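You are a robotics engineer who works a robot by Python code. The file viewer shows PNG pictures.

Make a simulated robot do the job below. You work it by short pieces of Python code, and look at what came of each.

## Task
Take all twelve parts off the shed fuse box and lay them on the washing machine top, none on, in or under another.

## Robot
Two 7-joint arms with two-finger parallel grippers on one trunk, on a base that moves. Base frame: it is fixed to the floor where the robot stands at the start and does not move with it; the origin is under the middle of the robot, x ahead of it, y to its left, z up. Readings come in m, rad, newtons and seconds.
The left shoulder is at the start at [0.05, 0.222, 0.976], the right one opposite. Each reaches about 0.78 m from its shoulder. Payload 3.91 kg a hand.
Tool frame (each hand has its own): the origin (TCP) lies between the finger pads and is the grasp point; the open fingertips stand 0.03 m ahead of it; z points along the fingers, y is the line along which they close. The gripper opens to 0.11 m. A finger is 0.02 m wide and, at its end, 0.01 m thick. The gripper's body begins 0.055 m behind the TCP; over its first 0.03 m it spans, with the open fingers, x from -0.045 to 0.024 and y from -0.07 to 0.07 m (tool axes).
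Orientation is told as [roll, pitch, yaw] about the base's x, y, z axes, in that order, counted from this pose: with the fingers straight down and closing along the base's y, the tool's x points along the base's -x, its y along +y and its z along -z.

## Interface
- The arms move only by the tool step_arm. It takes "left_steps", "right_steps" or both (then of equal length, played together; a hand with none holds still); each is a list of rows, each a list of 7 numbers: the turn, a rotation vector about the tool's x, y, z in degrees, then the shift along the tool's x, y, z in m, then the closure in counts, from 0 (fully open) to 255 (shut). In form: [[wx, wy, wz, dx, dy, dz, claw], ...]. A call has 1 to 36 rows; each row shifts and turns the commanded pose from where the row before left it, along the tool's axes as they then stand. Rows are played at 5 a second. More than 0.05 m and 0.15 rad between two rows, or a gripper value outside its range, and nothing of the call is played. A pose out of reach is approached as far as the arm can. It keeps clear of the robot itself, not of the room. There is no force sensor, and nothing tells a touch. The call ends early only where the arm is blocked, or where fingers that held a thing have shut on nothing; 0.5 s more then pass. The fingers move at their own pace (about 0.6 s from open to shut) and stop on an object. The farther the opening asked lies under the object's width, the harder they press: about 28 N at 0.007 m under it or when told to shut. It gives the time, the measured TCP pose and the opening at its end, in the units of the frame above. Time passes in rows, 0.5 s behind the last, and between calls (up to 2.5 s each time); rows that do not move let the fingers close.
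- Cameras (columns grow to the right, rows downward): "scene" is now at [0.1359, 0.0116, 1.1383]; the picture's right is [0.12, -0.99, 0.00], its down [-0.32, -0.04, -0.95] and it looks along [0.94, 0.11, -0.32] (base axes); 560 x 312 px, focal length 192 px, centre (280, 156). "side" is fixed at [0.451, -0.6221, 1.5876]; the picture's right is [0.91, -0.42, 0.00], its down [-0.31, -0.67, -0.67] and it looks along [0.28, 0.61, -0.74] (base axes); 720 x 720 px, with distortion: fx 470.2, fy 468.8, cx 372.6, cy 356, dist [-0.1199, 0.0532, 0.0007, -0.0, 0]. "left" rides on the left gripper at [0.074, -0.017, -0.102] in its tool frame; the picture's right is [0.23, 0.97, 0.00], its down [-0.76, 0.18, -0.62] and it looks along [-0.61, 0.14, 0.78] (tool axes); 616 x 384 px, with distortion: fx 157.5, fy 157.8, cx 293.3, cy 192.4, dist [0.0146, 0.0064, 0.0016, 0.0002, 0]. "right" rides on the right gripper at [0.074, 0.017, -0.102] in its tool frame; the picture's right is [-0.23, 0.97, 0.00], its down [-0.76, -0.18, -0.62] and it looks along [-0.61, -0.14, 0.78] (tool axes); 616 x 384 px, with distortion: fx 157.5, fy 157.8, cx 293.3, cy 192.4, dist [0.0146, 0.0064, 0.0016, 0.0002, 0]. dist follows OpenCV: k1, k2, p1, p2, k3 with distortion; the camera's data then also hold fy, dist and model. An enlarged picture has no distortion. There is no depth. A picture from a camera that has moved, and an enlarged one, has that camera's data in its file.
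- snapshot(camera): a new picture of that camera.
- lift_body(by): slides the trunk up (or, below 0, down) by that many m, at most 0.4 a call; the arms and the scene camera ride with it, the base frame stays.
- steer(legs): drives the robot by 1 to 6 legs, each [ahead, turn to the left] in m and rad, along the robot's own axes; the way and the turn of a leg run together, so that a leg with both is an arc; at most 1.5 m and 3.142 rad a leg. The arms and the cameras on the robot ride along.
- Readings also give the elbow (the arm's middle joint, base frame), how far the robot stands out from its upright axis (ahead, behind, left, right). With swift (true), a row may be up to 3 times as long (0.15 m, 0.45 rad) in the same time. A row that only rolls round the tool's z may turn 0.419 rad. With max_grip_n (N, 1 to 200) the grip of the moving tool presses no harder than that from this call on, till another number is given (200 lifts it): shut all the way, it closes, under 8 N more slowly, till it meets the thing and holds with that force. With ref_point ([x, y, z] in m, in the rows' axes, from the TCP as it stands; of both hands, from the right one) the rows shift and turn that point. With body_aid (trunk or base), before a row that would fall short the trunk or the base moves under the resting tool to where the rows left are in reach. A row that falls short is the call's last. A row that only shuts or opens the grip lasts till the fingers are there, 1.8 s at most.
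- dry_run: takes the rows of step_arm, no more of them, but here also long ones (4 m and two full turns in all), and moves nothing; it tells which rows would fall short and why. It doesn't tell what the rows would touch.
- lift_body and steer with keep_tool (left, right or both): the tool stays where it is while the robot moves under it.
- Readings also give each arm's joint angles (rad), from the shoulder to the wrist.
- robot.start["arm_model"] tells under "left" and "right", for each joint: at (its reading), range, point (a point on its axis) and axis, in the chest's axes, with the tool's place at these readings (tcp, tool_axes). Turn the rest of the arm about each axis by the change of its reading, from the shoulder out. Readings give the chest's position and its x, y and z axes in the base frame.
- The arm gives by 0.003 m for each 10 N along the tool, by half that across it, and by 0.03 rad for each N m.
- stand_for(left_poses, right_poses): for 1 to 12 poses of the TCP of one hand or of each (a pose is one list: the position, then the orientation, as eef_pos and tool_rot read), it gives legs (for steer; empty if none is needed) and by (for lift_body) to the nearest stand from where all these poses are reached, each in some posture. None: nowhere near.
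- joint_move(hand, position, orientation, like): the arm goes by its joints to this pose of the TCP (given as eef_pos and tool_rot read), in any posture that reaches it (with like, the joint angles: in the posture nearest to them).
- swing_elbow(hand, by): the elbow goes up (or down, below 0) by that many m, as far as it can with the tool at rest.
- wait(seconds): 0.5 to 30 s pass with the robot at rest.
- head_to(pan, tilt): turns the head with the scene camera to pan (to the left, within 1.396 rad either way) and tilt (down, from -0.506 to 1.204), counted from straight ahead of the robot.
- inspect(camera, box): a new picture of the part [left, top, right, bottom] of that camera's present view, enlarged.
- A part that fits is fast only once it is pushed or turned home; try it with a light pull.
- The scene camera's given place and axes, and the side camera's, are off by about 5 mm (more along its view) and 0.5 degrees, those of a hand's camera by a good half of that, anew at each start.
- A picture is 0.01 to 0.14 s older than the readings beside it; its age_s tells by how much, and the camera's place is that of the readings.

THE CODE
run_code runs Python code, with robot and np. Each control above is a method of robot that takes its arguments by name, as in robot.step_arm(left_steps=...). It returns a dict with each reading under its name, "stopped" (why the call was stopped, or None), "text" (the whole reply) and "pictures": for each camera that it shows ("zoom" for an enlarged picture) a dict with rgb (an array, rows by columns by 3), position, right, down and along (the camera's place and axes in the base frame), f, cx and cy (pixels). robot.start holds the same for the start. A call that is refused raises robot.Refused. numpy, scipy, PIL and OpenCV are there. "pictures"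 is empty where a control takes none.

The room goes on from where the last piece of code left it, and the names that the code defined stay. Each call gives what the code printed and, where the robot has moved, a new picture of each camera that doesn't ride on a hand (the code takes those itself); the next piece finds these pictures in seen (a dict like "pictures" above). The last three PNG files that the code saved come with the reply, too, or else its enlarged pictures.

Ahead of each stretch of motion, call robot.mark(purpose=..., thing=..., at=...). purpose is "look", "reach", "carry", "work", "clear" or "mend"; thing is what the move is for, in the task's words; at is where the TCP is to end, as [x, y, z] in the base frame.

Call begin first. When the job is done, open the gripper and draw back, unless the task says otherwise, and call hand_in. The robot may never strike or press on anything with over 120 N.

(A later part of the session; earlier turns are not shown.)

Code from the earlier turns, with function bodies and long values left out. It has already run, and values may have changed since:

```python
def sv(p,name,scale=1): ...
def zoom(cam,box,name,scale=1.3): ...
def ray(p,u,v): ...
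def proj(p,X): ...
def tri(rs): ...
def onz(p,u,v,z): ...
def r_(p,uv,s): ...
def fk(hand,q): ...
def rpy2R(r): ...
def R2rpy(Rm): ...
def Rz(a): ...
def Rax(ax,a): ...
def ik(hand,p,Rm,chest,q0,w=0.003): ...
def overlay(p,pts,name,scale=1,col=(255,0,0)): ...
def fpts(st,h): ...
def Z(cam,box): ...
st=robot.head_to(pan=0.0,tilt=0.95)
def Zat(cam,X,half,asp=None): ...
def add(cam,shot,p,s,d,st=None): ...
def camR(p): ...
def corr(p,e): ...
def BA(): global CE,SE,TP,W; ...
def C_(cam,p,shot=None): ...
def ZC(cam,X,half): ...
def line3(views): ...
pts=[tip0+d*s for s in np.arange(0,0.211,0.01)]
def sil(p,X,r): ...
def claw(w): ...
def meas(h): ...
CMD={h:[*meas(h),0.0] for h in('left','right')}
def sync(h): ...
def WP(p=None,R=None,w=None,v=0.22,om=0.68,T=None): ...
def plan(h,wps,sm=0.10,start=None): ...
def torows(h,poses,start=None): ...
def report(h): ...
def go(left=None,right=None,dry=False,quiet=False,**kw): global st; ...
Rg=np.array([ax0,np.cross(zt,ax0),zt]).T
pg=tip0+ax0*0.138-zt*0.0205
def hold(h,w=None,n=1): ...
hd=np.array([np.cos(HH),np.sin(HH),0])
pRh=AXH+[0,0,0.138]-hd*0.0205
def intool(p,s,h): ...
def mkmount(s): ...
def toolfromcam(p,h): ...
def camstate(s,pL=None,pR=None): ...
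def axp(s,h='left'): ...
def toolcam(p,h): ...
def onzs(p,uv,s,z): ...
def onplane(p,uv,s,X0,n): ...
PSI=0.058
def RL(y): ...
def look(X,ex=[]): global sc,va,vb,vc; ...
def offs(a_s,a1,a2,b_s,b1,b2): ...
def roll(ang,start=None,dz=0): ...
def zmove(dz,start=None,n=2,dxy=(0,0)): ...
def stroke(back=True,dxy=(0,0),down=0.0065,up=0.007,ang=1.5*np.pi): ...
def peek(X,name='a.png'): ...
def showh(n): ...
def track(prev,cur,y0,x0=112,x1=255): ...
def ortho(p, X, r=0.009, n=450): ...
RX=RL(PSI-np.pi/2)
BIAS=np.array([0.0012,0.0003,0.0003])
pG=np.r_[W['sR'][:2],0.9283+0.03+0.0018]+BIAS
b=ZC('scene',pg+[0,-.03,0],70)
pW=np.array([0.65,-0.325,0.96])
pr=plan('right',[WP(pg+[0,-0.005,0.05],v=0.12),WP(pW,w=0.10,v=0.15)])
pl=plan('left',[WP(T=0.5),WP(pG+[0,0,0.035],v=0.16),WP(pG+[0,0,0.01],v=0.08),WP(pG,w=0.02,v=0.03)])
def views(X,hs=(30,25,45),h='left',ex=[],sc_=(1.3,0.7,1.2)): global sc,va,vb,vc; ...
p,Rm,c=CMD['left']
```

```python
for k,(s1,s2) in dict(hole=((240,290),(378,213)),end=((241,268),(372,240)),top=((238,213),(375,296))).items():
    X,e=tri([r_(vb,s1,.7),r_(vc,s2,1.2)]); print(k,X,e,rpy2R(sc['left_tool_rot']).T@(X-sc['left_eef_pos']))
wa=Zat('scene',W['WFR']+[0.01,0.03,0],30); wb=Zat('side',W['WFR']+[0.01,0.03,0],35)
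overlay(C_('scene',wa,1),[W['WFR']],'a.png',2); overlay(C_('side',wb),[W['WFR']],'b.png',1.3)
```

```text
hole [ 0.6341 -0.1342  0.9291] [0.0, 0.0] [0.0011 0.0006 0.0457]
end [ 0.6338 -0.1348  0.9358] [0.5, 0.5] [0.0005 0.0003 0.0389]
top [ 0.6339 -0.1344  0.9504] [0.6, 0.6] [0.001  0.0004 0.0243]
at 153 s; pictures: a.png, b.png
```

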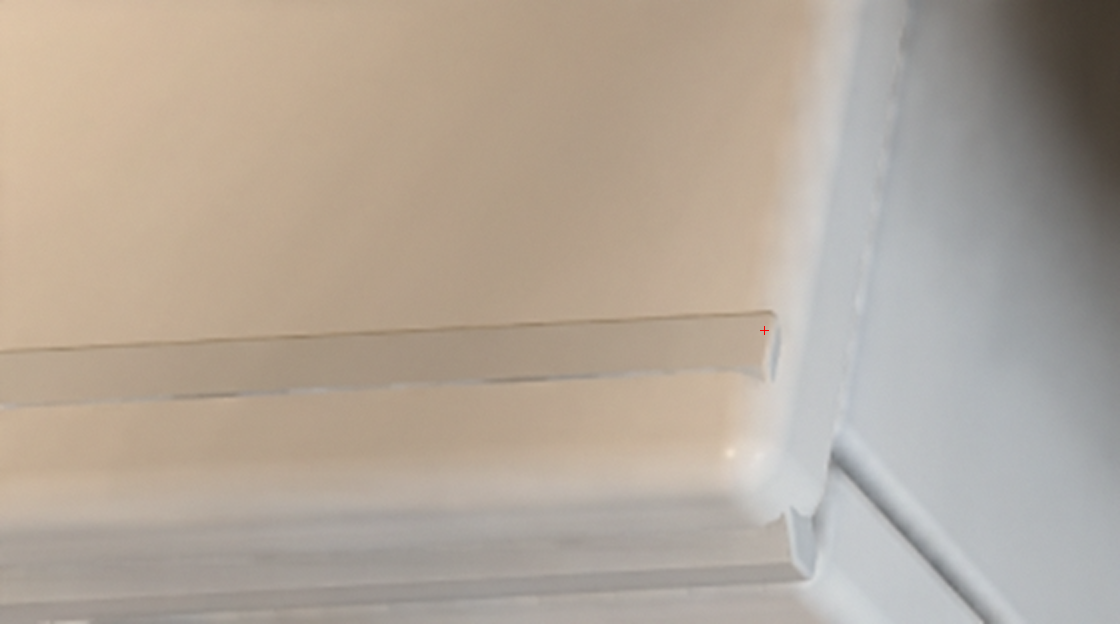

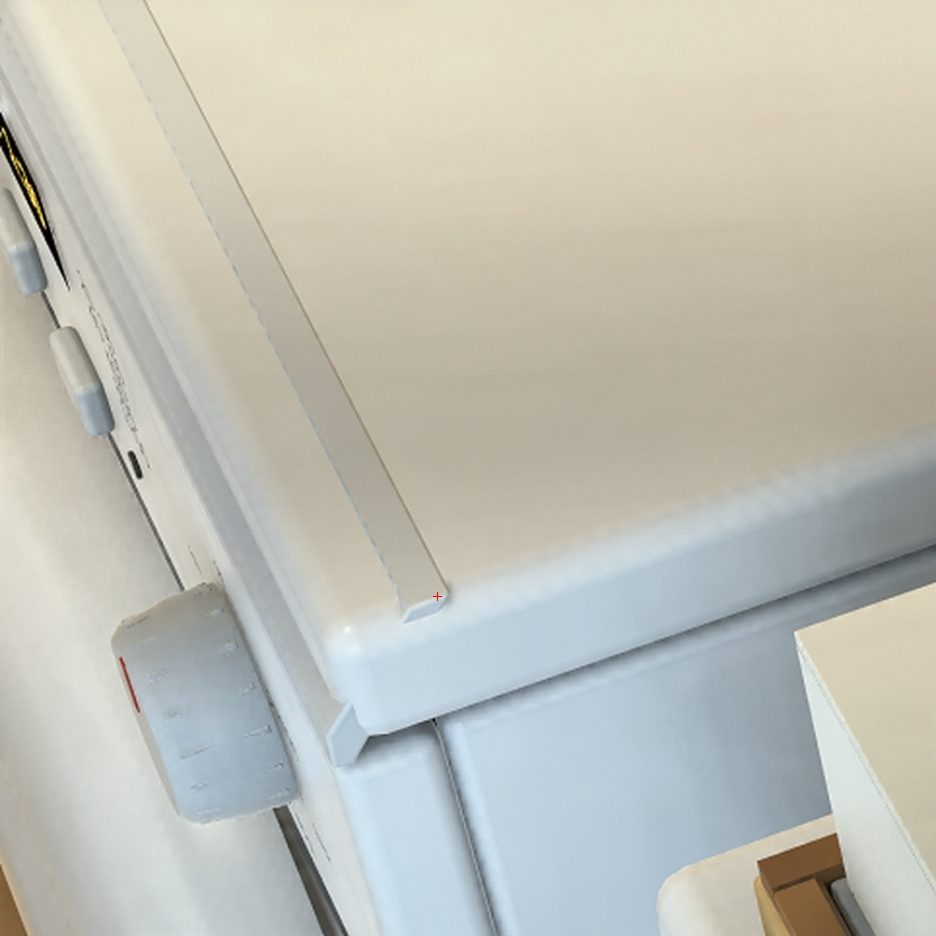

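```python
A=C_('scene',wa,1);B=C_('side',wb)
print(tri([r_(A,(772,312),2),r_(B,(446,588),1.3)]),tri([r_(A,(765,373),2),r_(B,(402,612),1.3)]))
ZW=0.850
ex_=np.array([np.cos(PSI),np.sin(PSI),0]); ey_=np.array([-np.sin(PSI),np.cos(PSI),0]); ez_=np.array([0,0,1.])
def wash(u,v,z=0): return np.array([0.5167,0.1954,ZW])+u*ex_+v*ey_+z*ez_
Rp=Rax(ex_,0.5)@RX
pP=wash(0.07,0.36,0.0035)-Rp@[0.0005,0,0.039]
p=CMD['left'][0]
pl=plan('left',[WP(p+[0,0,0.04],v=0.12),WP([0.6,0.15,1.015]),WP(pP+[0,0,0.05],Rp),WP(pP+[0,0,0.01],v=0.1),WP(pP,v=0.03)])
print(pP); go(left=pl,dry=True)
```

```text
(array([0.5184, 0.194 , 0.8527]), [0.1, 0.1]) (array([0.5104, 0.1936, 0.8509]), [0.2, 0.2])
[0.5666 0.5397 0.8875]
23 rows every row is in reach
at 153 s; pictures: scene, side
```

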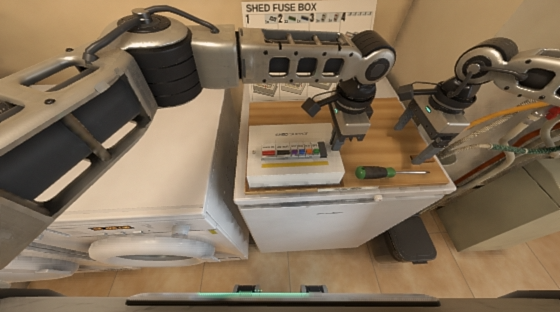

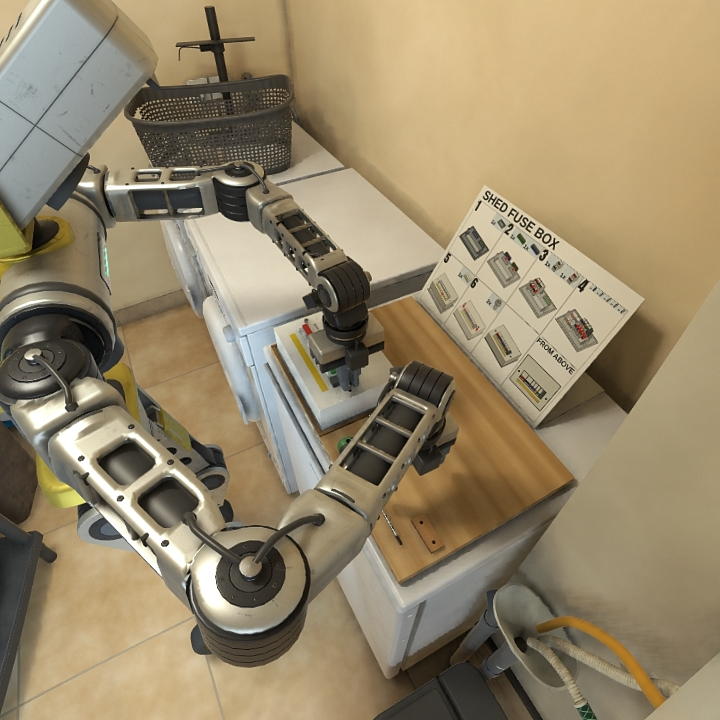

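```python
robot.mark(purpose='carry',thing='right cover screw',at=pP.tolist())
go(left=pl)
views(wash(0.07,0.36,0.003),hs=(25,20,45),ex=[wash(0.07,0.36,0.001)])
```

```text
left pos [0.5641 0.5403 0.8877] err mm [-2.5  0.6  0.2] mrad [-3.  2.  1.] w 0.0079 q [1.48, 1.449, -2.021, 1.761, 0.969, -1.288, -0.972]
t 157.8 chest [0.2263, -0.0003, 1.216]
at 158 s; pictures: scene, side, a.png, b.png, c.png
```

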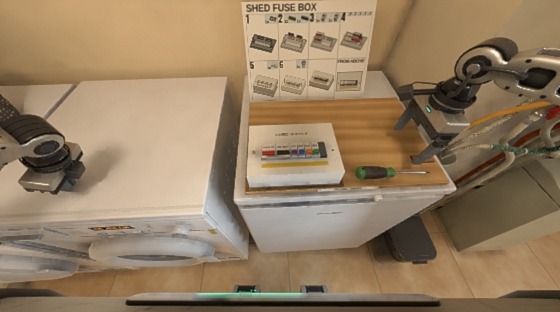

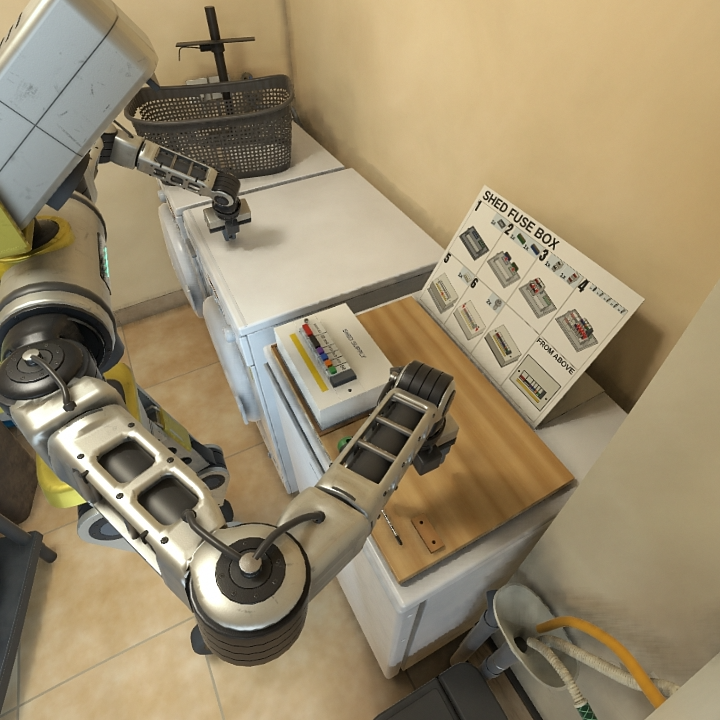

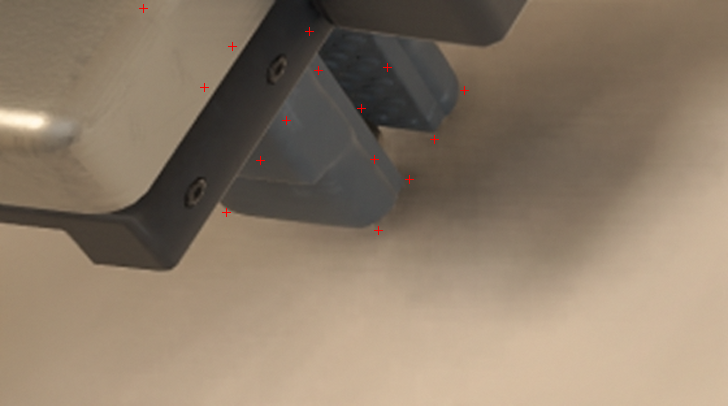

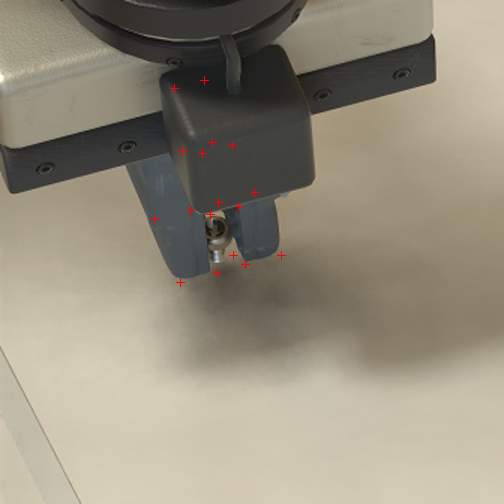

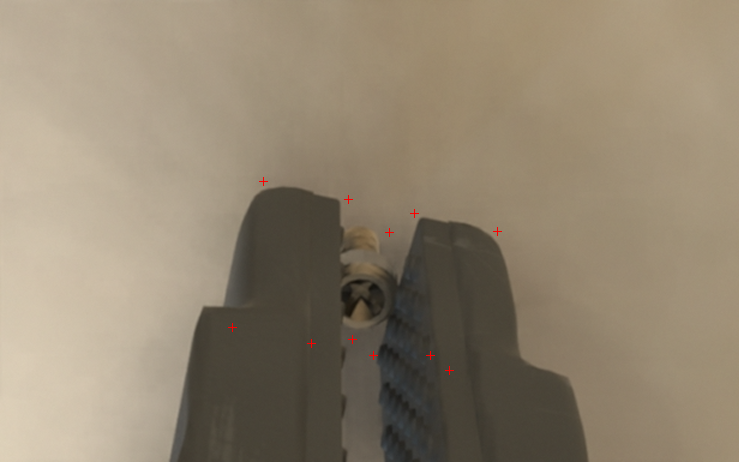

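```python
p,Rm,c=CMD['left']; p=p-[0,0,0.0025]
go(left=[(p,Rm,c),(p,Rm,c),(p,Rm,claw(0.022))],quiet=True)
vc=C_('left',Zat('left',wash(0.07,0.36),45)); sv(vc,'d.png',1.2)
pG2=np.r_[W['sL'][:2],0.9283+0.03+0.0007]+BIAS+[0,0.001,0]
robot.mark(purpose='reach',thing='left cover screw',at=pG2.tolist())
go(left=plan('left',[WP(p+[0,0,0.04],v=0.12),WP(pG2+[0,0.03,0.045],RX),WP(pG2+[0,0,0.025],v=0.12),WP(pG2+[0,0,0.008],v=0.07),WP(pG2,v=0.03)]))
w1=C_('scene',Zat('scene',wash(0.07,0.36),40),1); w2=C_('side',Zat('side',wash(0.07,0.36),25))
views(W['sL']+[0,0,.004])
overlay(w1,[wash(0.07,0.36)],'a.png',1.5)
```

```text
left pos [0.6229 0.0682 0.96  ] err mm [-2.1  0.7  0.7] mrad [ 3.  3. -5.] w 0.0219 q [1.492, 0.482, -1.7, 1.848, 1.454, -1.435, -0.136]
t 162.5 chest [0.2259, 0.0002, 1.2167]
at 163 s; pictures: scene, side, b.png, c.png, a.png
```

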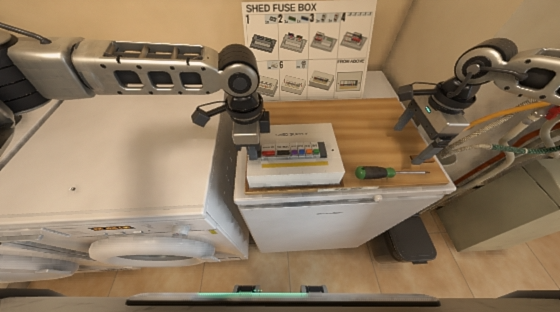

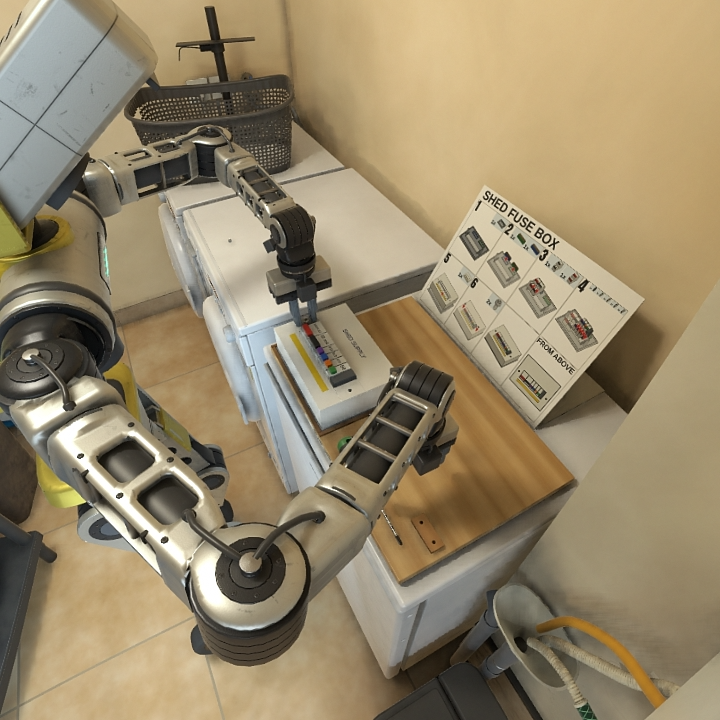

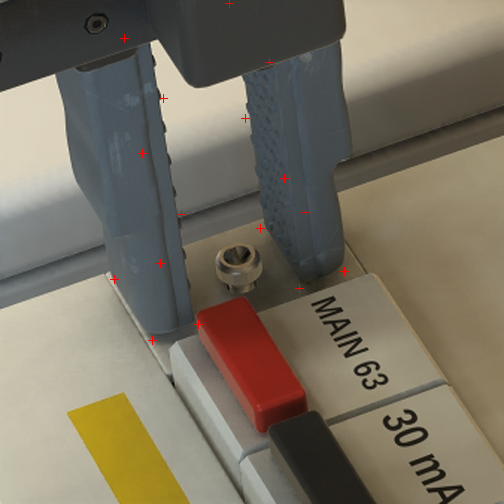

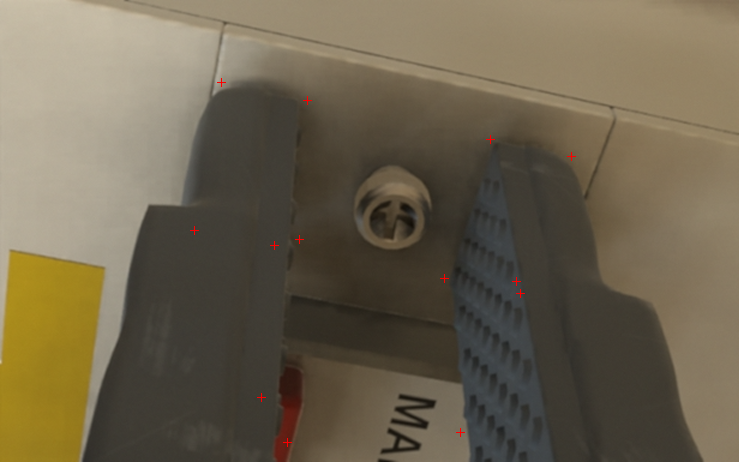

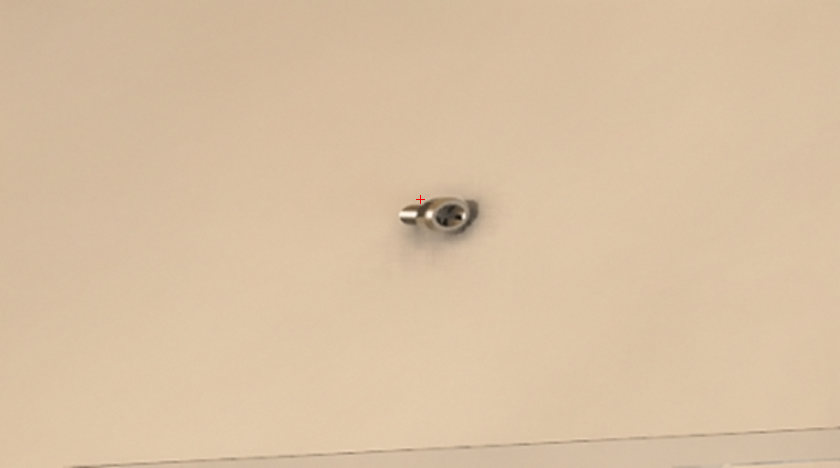

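```python
p,Rm,c=CMD['left']; p=p+[0.0007,-0.0005,-0.0004]
go(left=[(p,Rm,c),(p,Rm,255.)]); assert st['left_width']>0.005
pP2=wash(0.125,0.36,0.0012)-Rp@[0.0,0,0.039]
robot.mark(purpose='carry',thing='left cover screw',at=pP2.tolist())
go(left=plan('left',[WP(p+[0,0,0.005],v=0.015),WP(p+[0,0,0.013],v=0.04)]))
views(W['sL']+[0,0,.004]); overlay(w2,[wash(0.07,0.36)],'a.png',1)
```

```text
left pos [0.6233 0.0671 0.9601] err mm [-2.4  0.1  1.2] mrad [ 2.  2. -3.] w 0.0082 q [1.492, 0.482, -1.7, 1.845, 1.454, -1.435, -0.14]
t 163.8 chest [0.2259, 0.0002, 1.2167]
left pos [0.6221 0.0685 0.9719] err mm [-3.6  1.5 -0. ] mrad [ 2.  2. -3.] w 0.0082 q [1.511, 0.487, -1.682, 1.859, 1.477, -1.456, -0.134]
t 165.1 chest [0.2259, 0.0002, 1.2167]
at 165 s; pictures: scene, side, b.png, c.png, a.png
```

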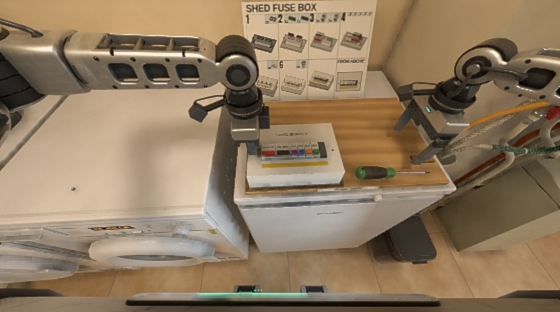

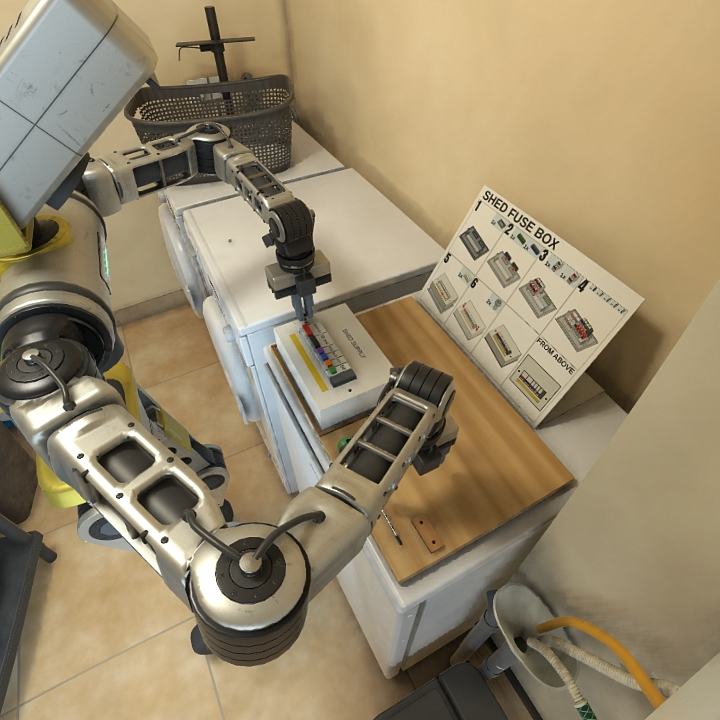

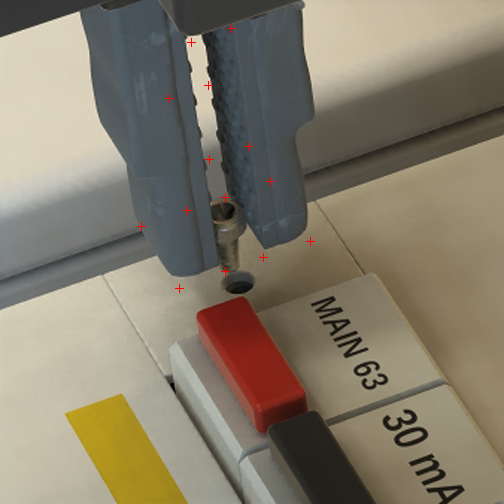

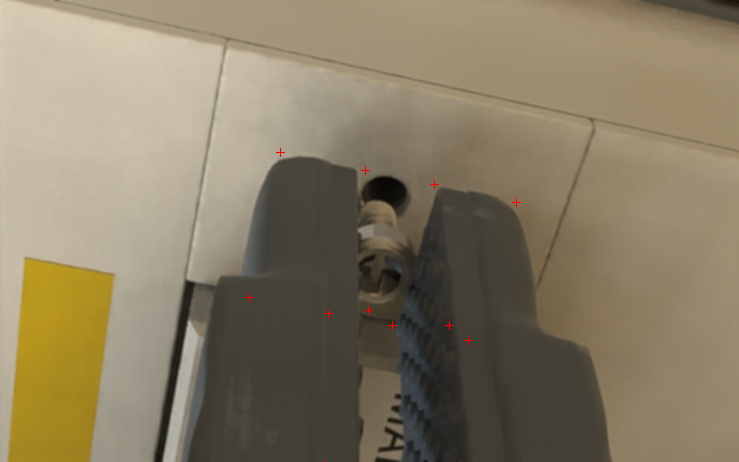

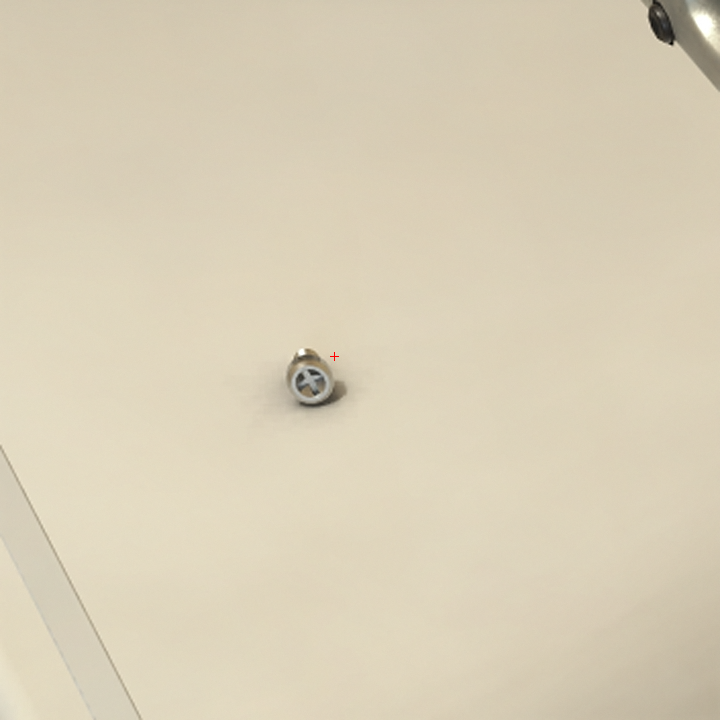

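```python
print('lying head',tri([r_(w1,(450,215),1.5),r_(w2,(311,384),1)]))
p=CMD['left'][0]
pl=plan('left',[WP(p+[0,0.005,0.025],v=0.1),WP(pP2+[0,0,0.05],Rp),WP(pP2+[0,0,0.01],v=0.1),WP(pP2,v=0.025)])
go(left=pl)
robot.mark(purpose='clear',thing='left cover screw',at=(pP2+[0,0,.04]).tolist())
go(left=hold('left',0.022),quiet=True)
vc=C_('left',Zat('left',wash(0.125,0.36),70)); sv(vc,'a.png',1.2)
CC=(W['FL']+W['FR']+W['BL']+W['BR'])/4; print(CC,np.linalg.norm(W['FL']-W['FR']),np.linalg.norm(W['BL']-W['BR']))
vr=C_('right',Zat('right',CC+[0,-.115,-.03],150)); overlay(vr,[W[k] for k in('FL','FR','BL','BR')],'b.png',2)
vs_=C_('scene',Zat('scene',CC,65),1); overlay(vs_,[W[k] for k in('FL','FR','BL','BR')],'c.png',2)
```

```text
lying head (array([0.5583, 0.5413, 0.8561]), [0.0, 0.0])
left pos [0.621  0.5431 0.8853] err mm [-0.5 -0.2 -0.1] mrad [-4.  3. -3.] w 0.0082 q [1.45, 1.276, -1.974, 1.539, 1.056, -1.265, -1.037]
t 169.1 chest [0.2259, 0.0002, 1.2169]
[ 0.6444 -0.0325  0.9283] 0.23018075478039013 0.2302727312648744
Traceback (most recent call last):
  File "code46", line 10, in <module>
    vr=C_('right',Zat('right',CC+[0,-.115,-.03],150)); overlay(vr,[W[k] for k in('FL','FR','BL','BR')],'b.png',2)
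                  ~~~^^^^^^^^^^^^^^^^^^^^^^^^^^^^^^^
  File "code9", line 5, in Zat
    return Z(cam,[max(0,u-half),max(0,v-hh),min(w,u+half),min(h,v+hh)])
  File "code8", line 2, in Z
    def Z(cam,box): return robot.inspect(camera=cam,box=[float(x) for x in box])['pictures']['zoom']
                           ~~~~~~~~~~~~~^^^^^^^^^^^^^^^^^^^^^^^^^^^^^^^^^^^^^^^^
Refused: -177.4963749284178 is not a number from 0 to 384
at 170 s; pictures: scene, side, a.png
```

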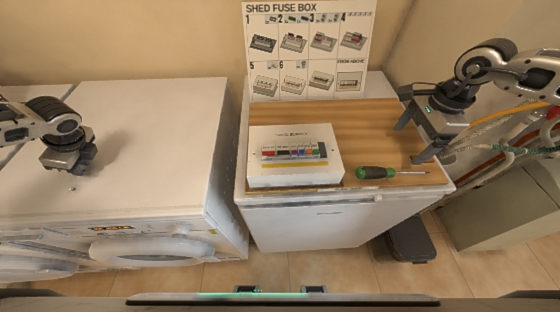

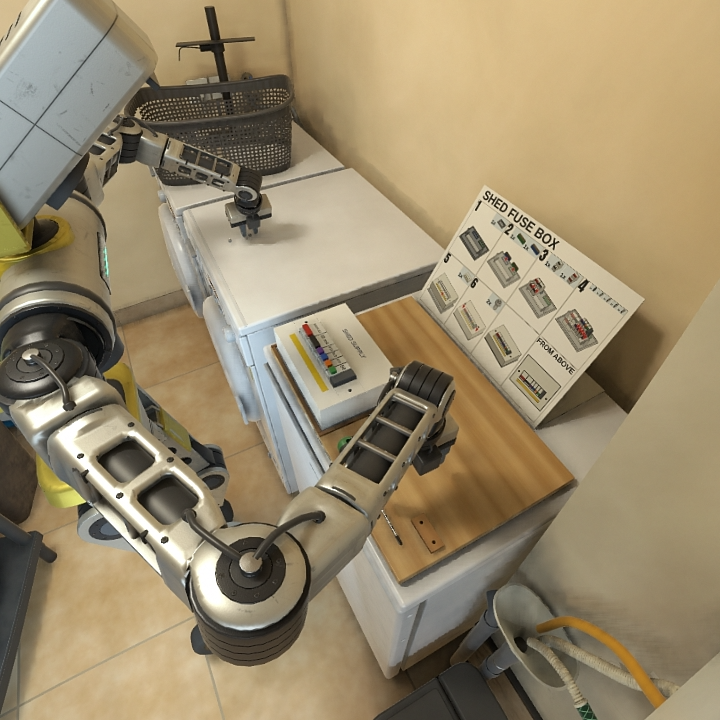

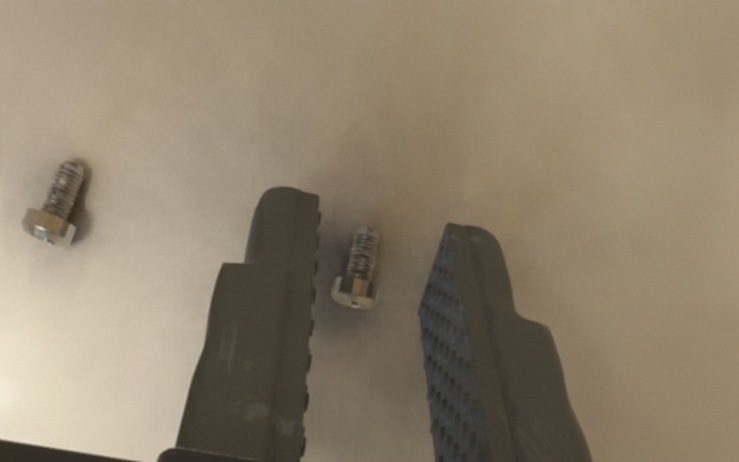

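```python
ZW=0.8515
vs_=C_('scene',Zat('scene',CC-[0,0,.015],68),1); overlay(vs_,[W[k] for k in('FL','FR','BL','BR')]+[W[k]-[0,0,.056] for k in('FL','FR')],'c.png',2.5)
RcL=Rax(ex_,-0.2)@RX; RcR=Rax(ex_,0.42)@rpy2R([0,0,PSI-np.pi/2])
def covpose(h,C,gap):
    if h=='left': return C+ey_*(0.115+gap)-ez_*0.035-RcL@[-0.01,0,0.029]+BIAS
    return C-ey_*(0.115+gap)-ez_*0.035-RcR@[0.01,0,0.029]
CT=wash(0.11,0.16,0.056)
def covway(h): return [WP(covpose(h,CC+[0,0,.095],0),v=.1),WP(covpose(h,np.r_[CT[:2],CC[2]+.095],0),v=.2),WP(covpose(h,CT,0),v=.2)]
p=CMD['left'][0]
wl=[WP(p+[0,0,0.04],v=0.12),WP(covpose('left',CC+[0,0,.04],0.03),RcL,0.10),WP(covpose('left',CC+[0,0,.005],0.008),v=0.08),WP(covpose('left',CC,0.004),v=0.03)]
wr=[WP(T=1.0),WP(covpose('right',CC+[0,0,.04],0.014),RcR,0.10,v=0.13),WP(covpose('right',CC+[0,0,.005],0.007),v=0.08),WP(covpose('right',CC,0.004),v=0.03)]
go(left=plan('left',wl+covway('left')),right=plan('right',wr+covway('right')),dry=True)
```

```text
34 rows every row is in reach
at 170 s; pictures: scene, side, c.png
```

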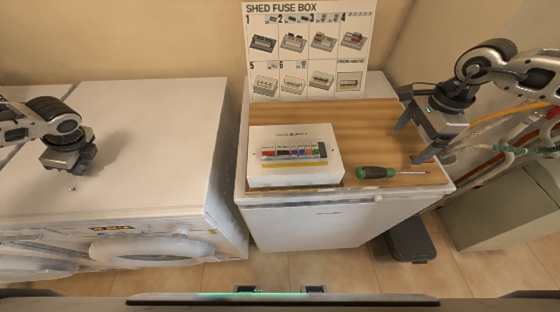

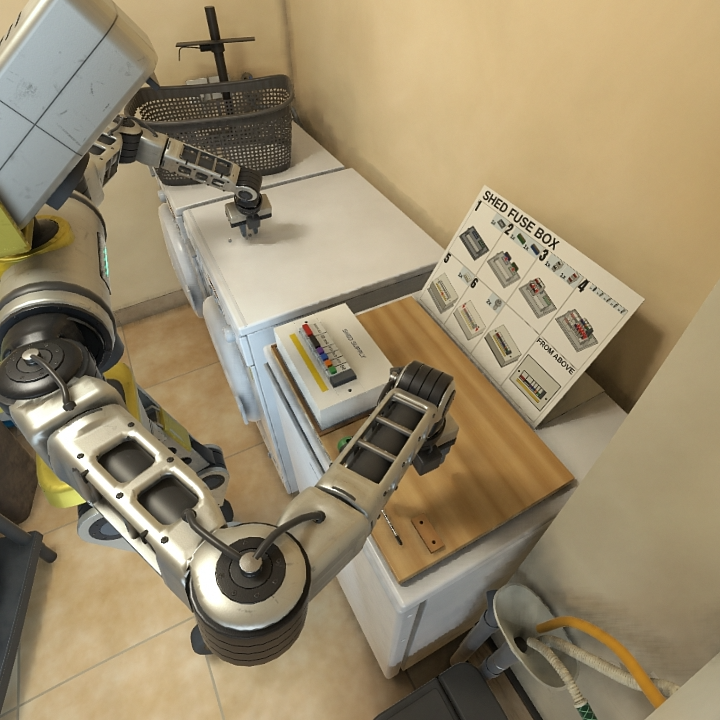

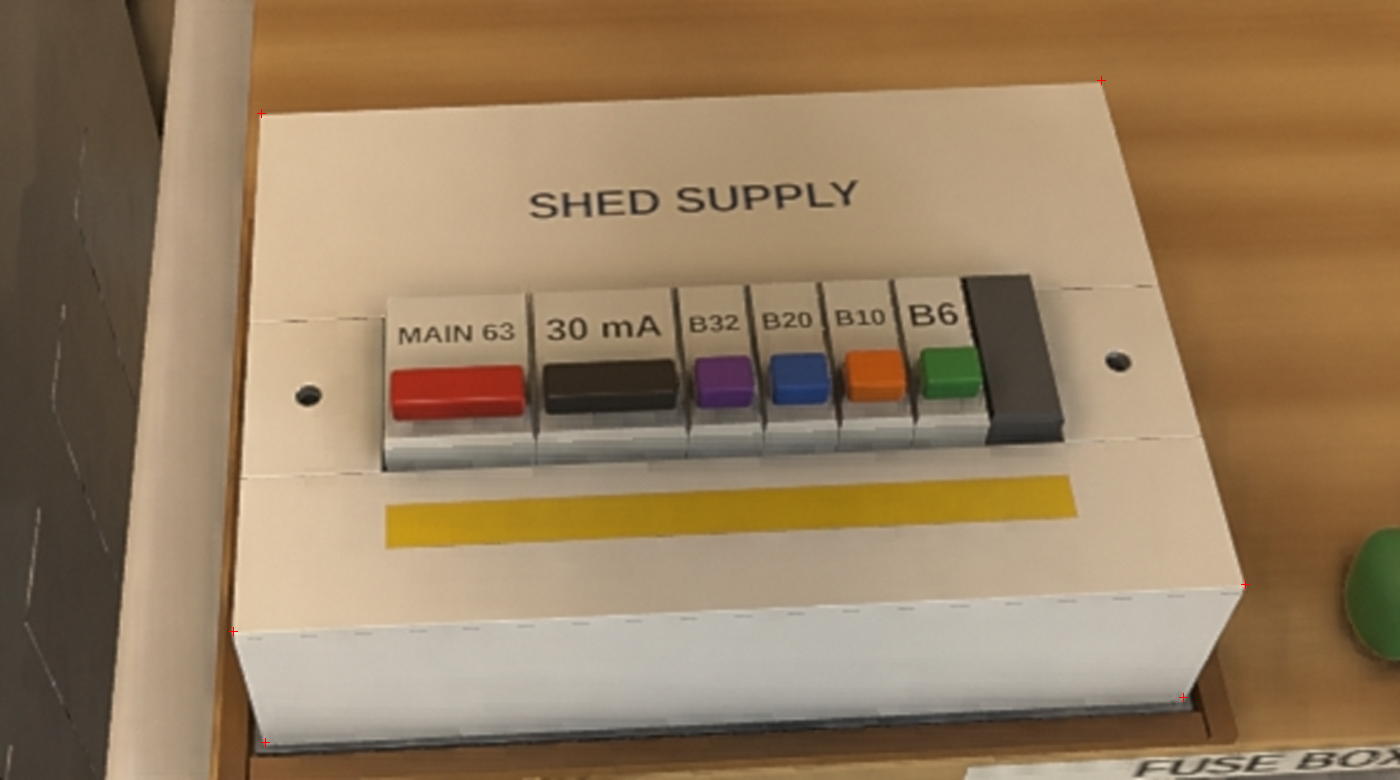

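```python
robot.mark(purpose='reach',thing='fuse box cover',at=covpose('left',CC,0).tolist())
go(left=plan('left',wl),right=plan('right',wr),max_grip_n=200)
def covviews(C):
    global sc,va,vb,vc
    sc=camstate(st)
    for h,s,x in(('left',1,-.01),('right',-1,.01)):
        for y in(-.055,.055):
            X=sc[h+'_eef_pos']+rpy2R(sc[h+'_tool_rot'])@[x,y,0.029]-C; print(h,'u',round(X@ex_*1000,1),'gap',round((s*X@ey_-.115)*1000,1),'z',round(X[2]*1000,1))
    va=C_('scene',Zat('scene',C-[0,0,.02],90),1); overlay(va,[W[k]-CC+C for k in('FL','FR','BL','BR')],'a.png',2.5)
    vb=robot.snapshot(camera='left')['pictures']['left']; vc=robot.snapshot(camera='right')['pictures']['right']
    vb=C_('left',Z('left',[180,110,420,250])); sv(vb,'b.png',1.5); vc=C_('right',Z('right',[180,110,420,250])); sv(vc,'c.png',1.5)
covviews(CC)
```

```text
left pos [0.635  0.1027 0.9201] err mm [-2.7  0.6  0. ] mrad [-2.  8. -4.] w 0.1004 q [1.421, 0.682, -1.751, 1.857, 1.445, -1.154, -0.328]
right pos [ 0.6531 -0.1726  0.9154] err mm [ 0.6 -0.4 -0.3] mrad [-2.  3. -5.] w 0.1005 q [1.306, 0.932, -1.642, 1.768, -1.457, 1.038, -0.881]
t 173.6 chest [0.2268, 0.0, 1.2165]
left u -56.0 gap 3.5 z -32.1
left u 54.0 gap 3.2 z -32.3
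right u -55.0 gap 3.4 z -34.7
right u 55.0 gap 4.0 z -34.9
at 174 s; pictures: scene, side, a.png, b.png, c.png
```

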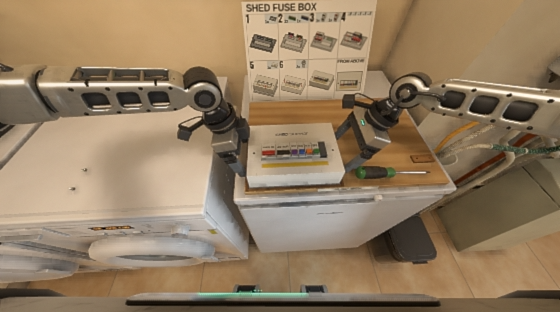

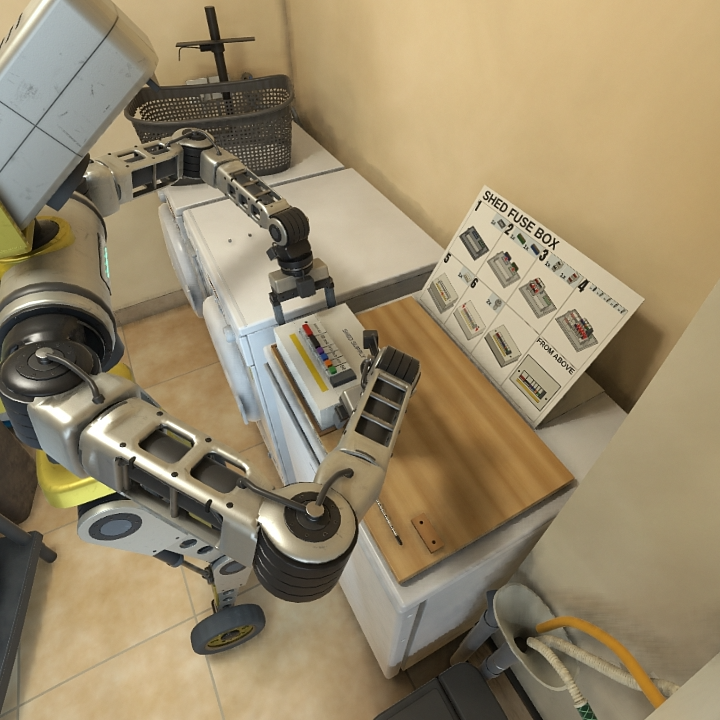

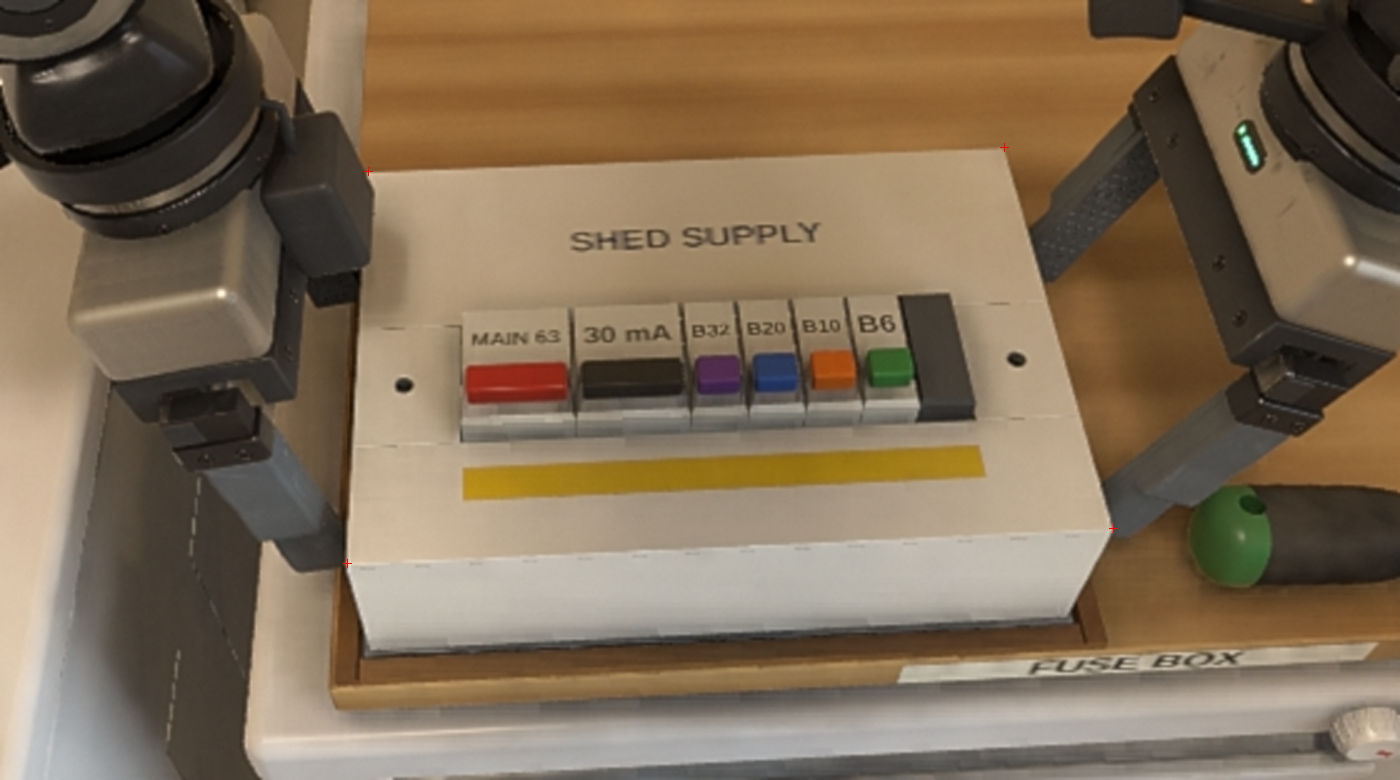

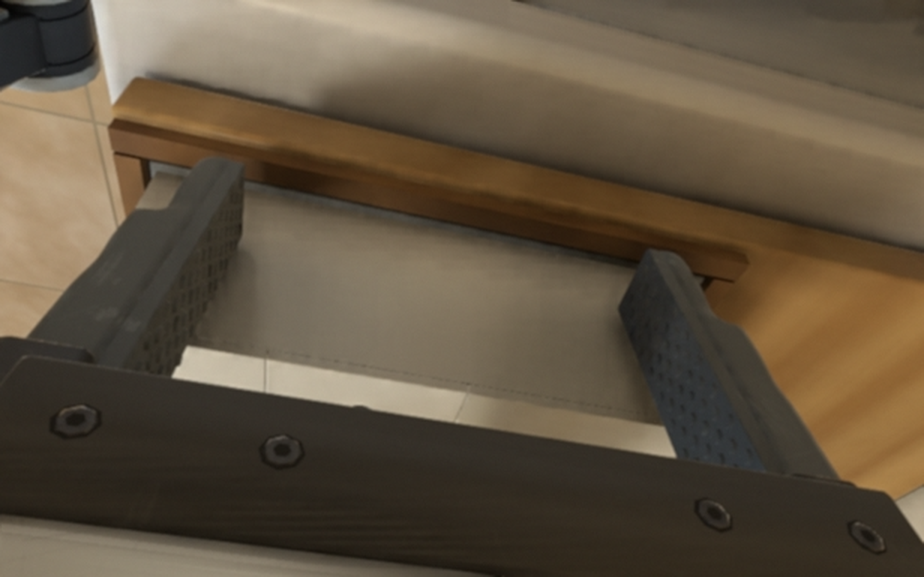

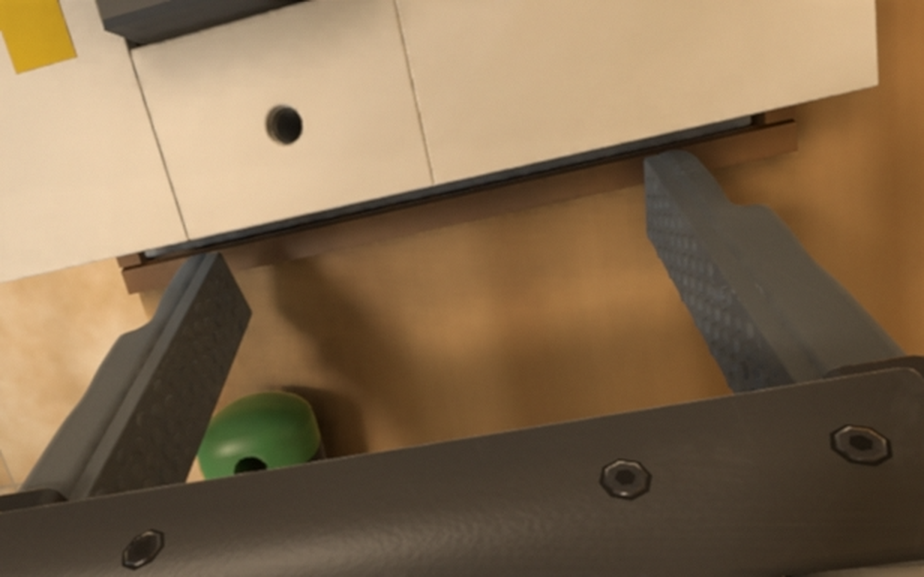

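```python
G=-0.004
robot.mark(purpose='carry',thing='fuse box cover',at=covpose('left',CT,0).tolist())
def both(f): return dict(left=plan('left',f('left')),right=plan('right',f('right')))
go(**both(lambda h:[WP(covpose(h,CC,G),T=0.6),WP(T=0.3),WP(covpose(h,CC+[0,0,.012],G),T=0.8)]))
covviews(CC+[0,0,.012])
```

```text
left pos [0.6366 0.0988 0.9296] err mm [-1.5  4.7 -2.5] mrad [15. 11. -2.] w 0.1004 q [1.438, 0.667, -1.735, 1.861, 1.459, -1.19, -0.311]
right pos [ 0.6528 -0.1675  0.9268] err mm [ 0.7 -3.3 -0.9] mrad [-8. -0. -3.] w 0.1005 q [1.325, 0.93, -1.632, 1.789, -1.461, 1.063, -0.853]
t 176.0 chest [0.2268, 0.0001, 1.2165]
left u -56.0 gap -0.1 z -35.8
left u 54.0 gap -0.2 z -36.2
right u -54.6 gap -0.9 z -36.2
right u 55.4 gap -0.7 z -36.2
at 176 s; pictures: scene, side, a.png, b.png, c.png
```

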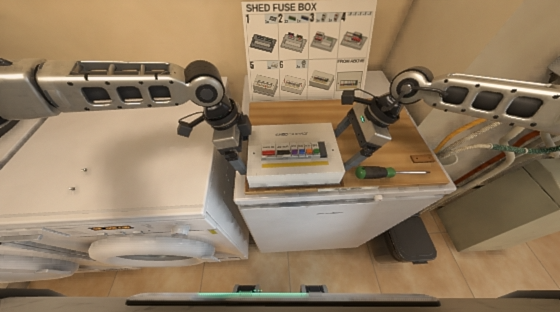

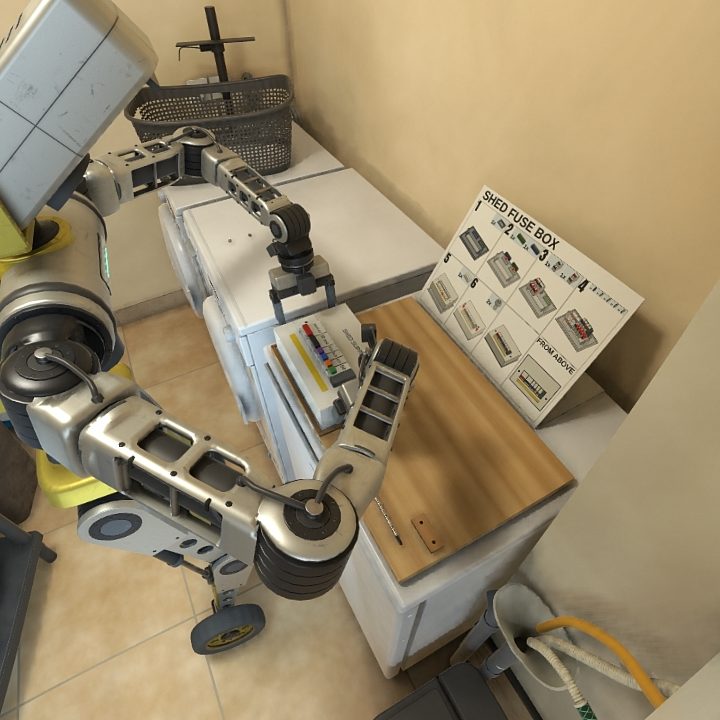

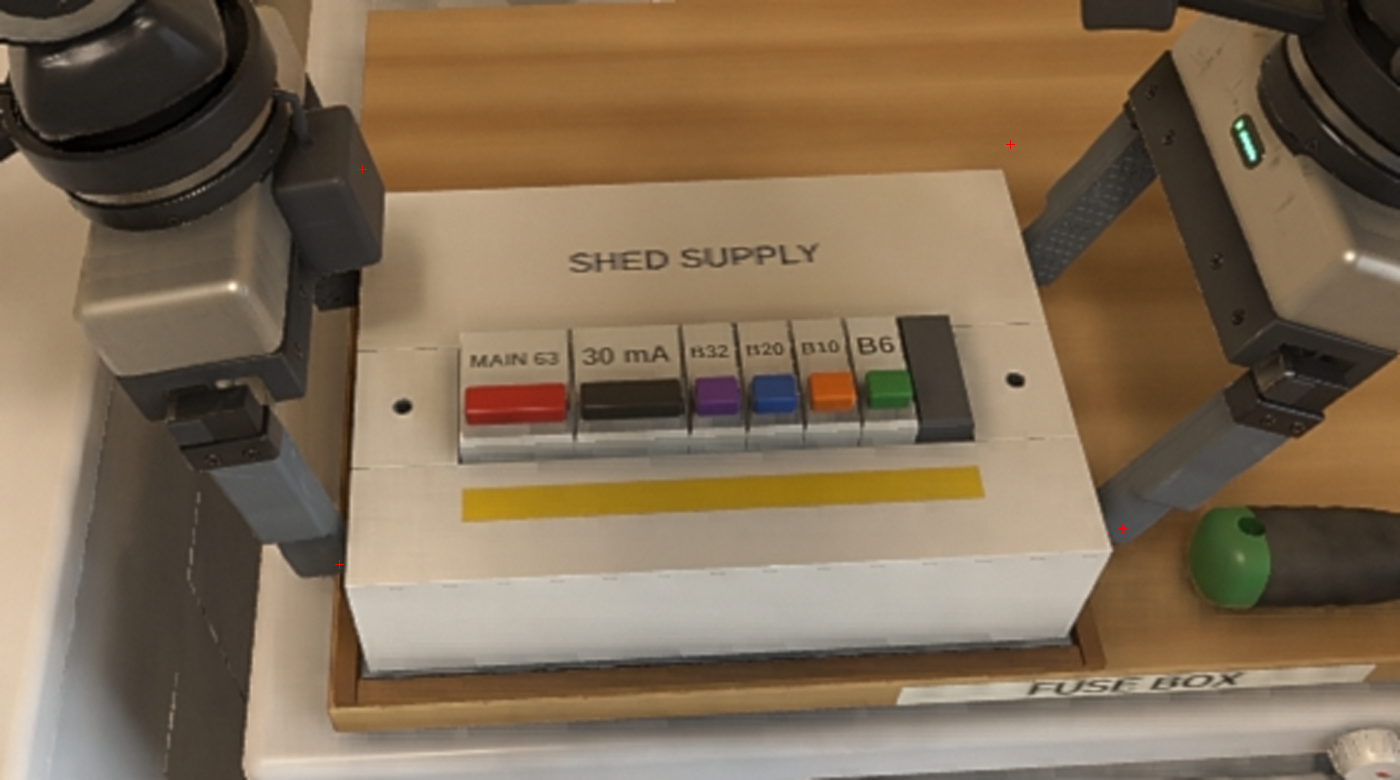

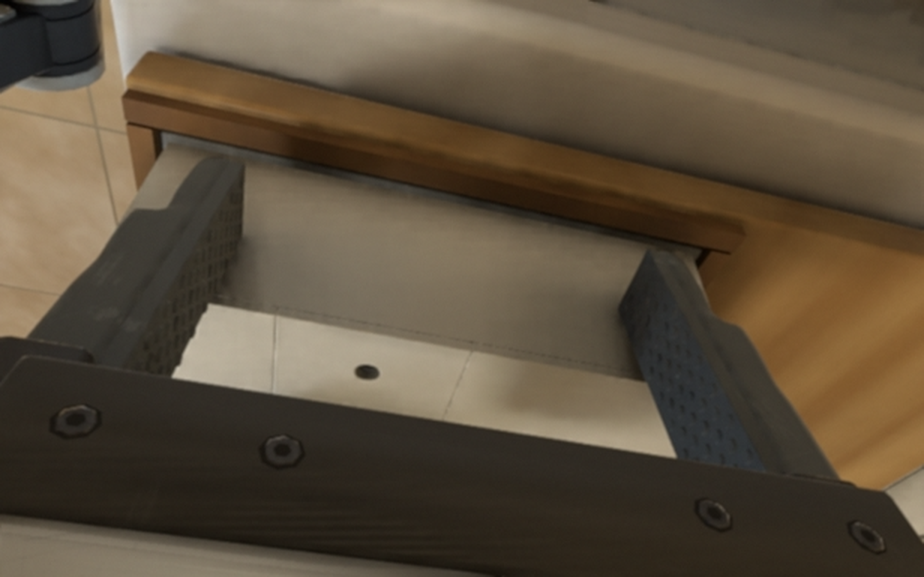

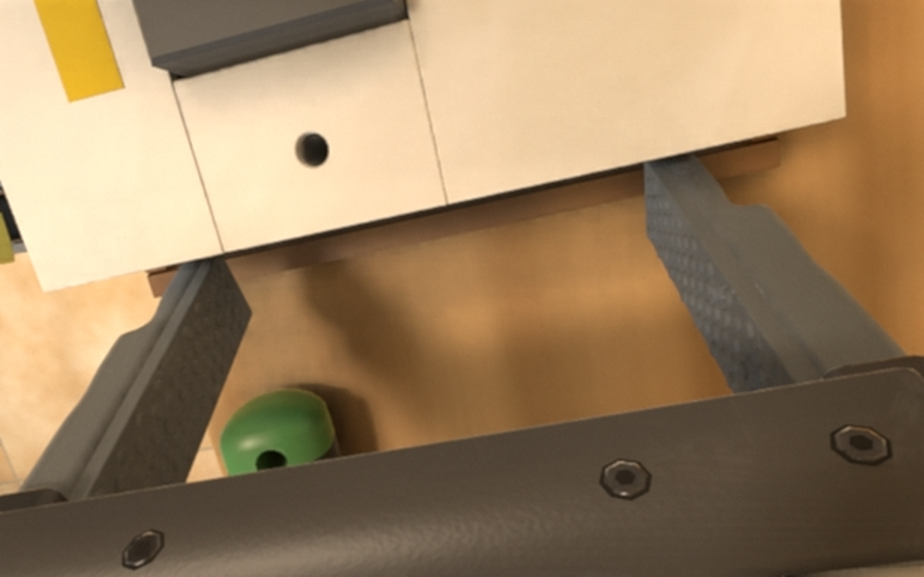

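```python
G=-0.009
go(**both(lambda h:[WP(covpose(h,CC+[0,0,.011],G),T=0.5),WP(T=0.2),WP(covpose(h,CC+[0,0,.020],G),T=0.7)]))
covviews(CC+[0,0,.009])
```

```text
left pos [0.637  0.098  0.9392] err mm [-1.4  8.9 -0.9] mrad [30. 10. -2.] w 0.1004 q [1.456, 0.66, -1.726, 1.862, 1.471, -1.222, -0.302]
right pos [ 0.6534 -0.1677  0.9333] err mm [ 1.6 -8.5 -2.4] mrad [-23.   1.  -3.] w 0.1006 q [1.342, 0.925, -1.627, 1.796, -1.464, 1.089, -0.833]
t 178.0 chest [0.2269, -0.0001, 1.2165]
left u -56.8 gap -0.1 z -24.5
left u 53.2 gap -0.3 z -24.9
right u -54.3 gap 0.6 z -26.7
right u 55.7 gap 0.9 z -26.7
at 178 s; pictures: scene, side, a.png, b.png, c.png
```

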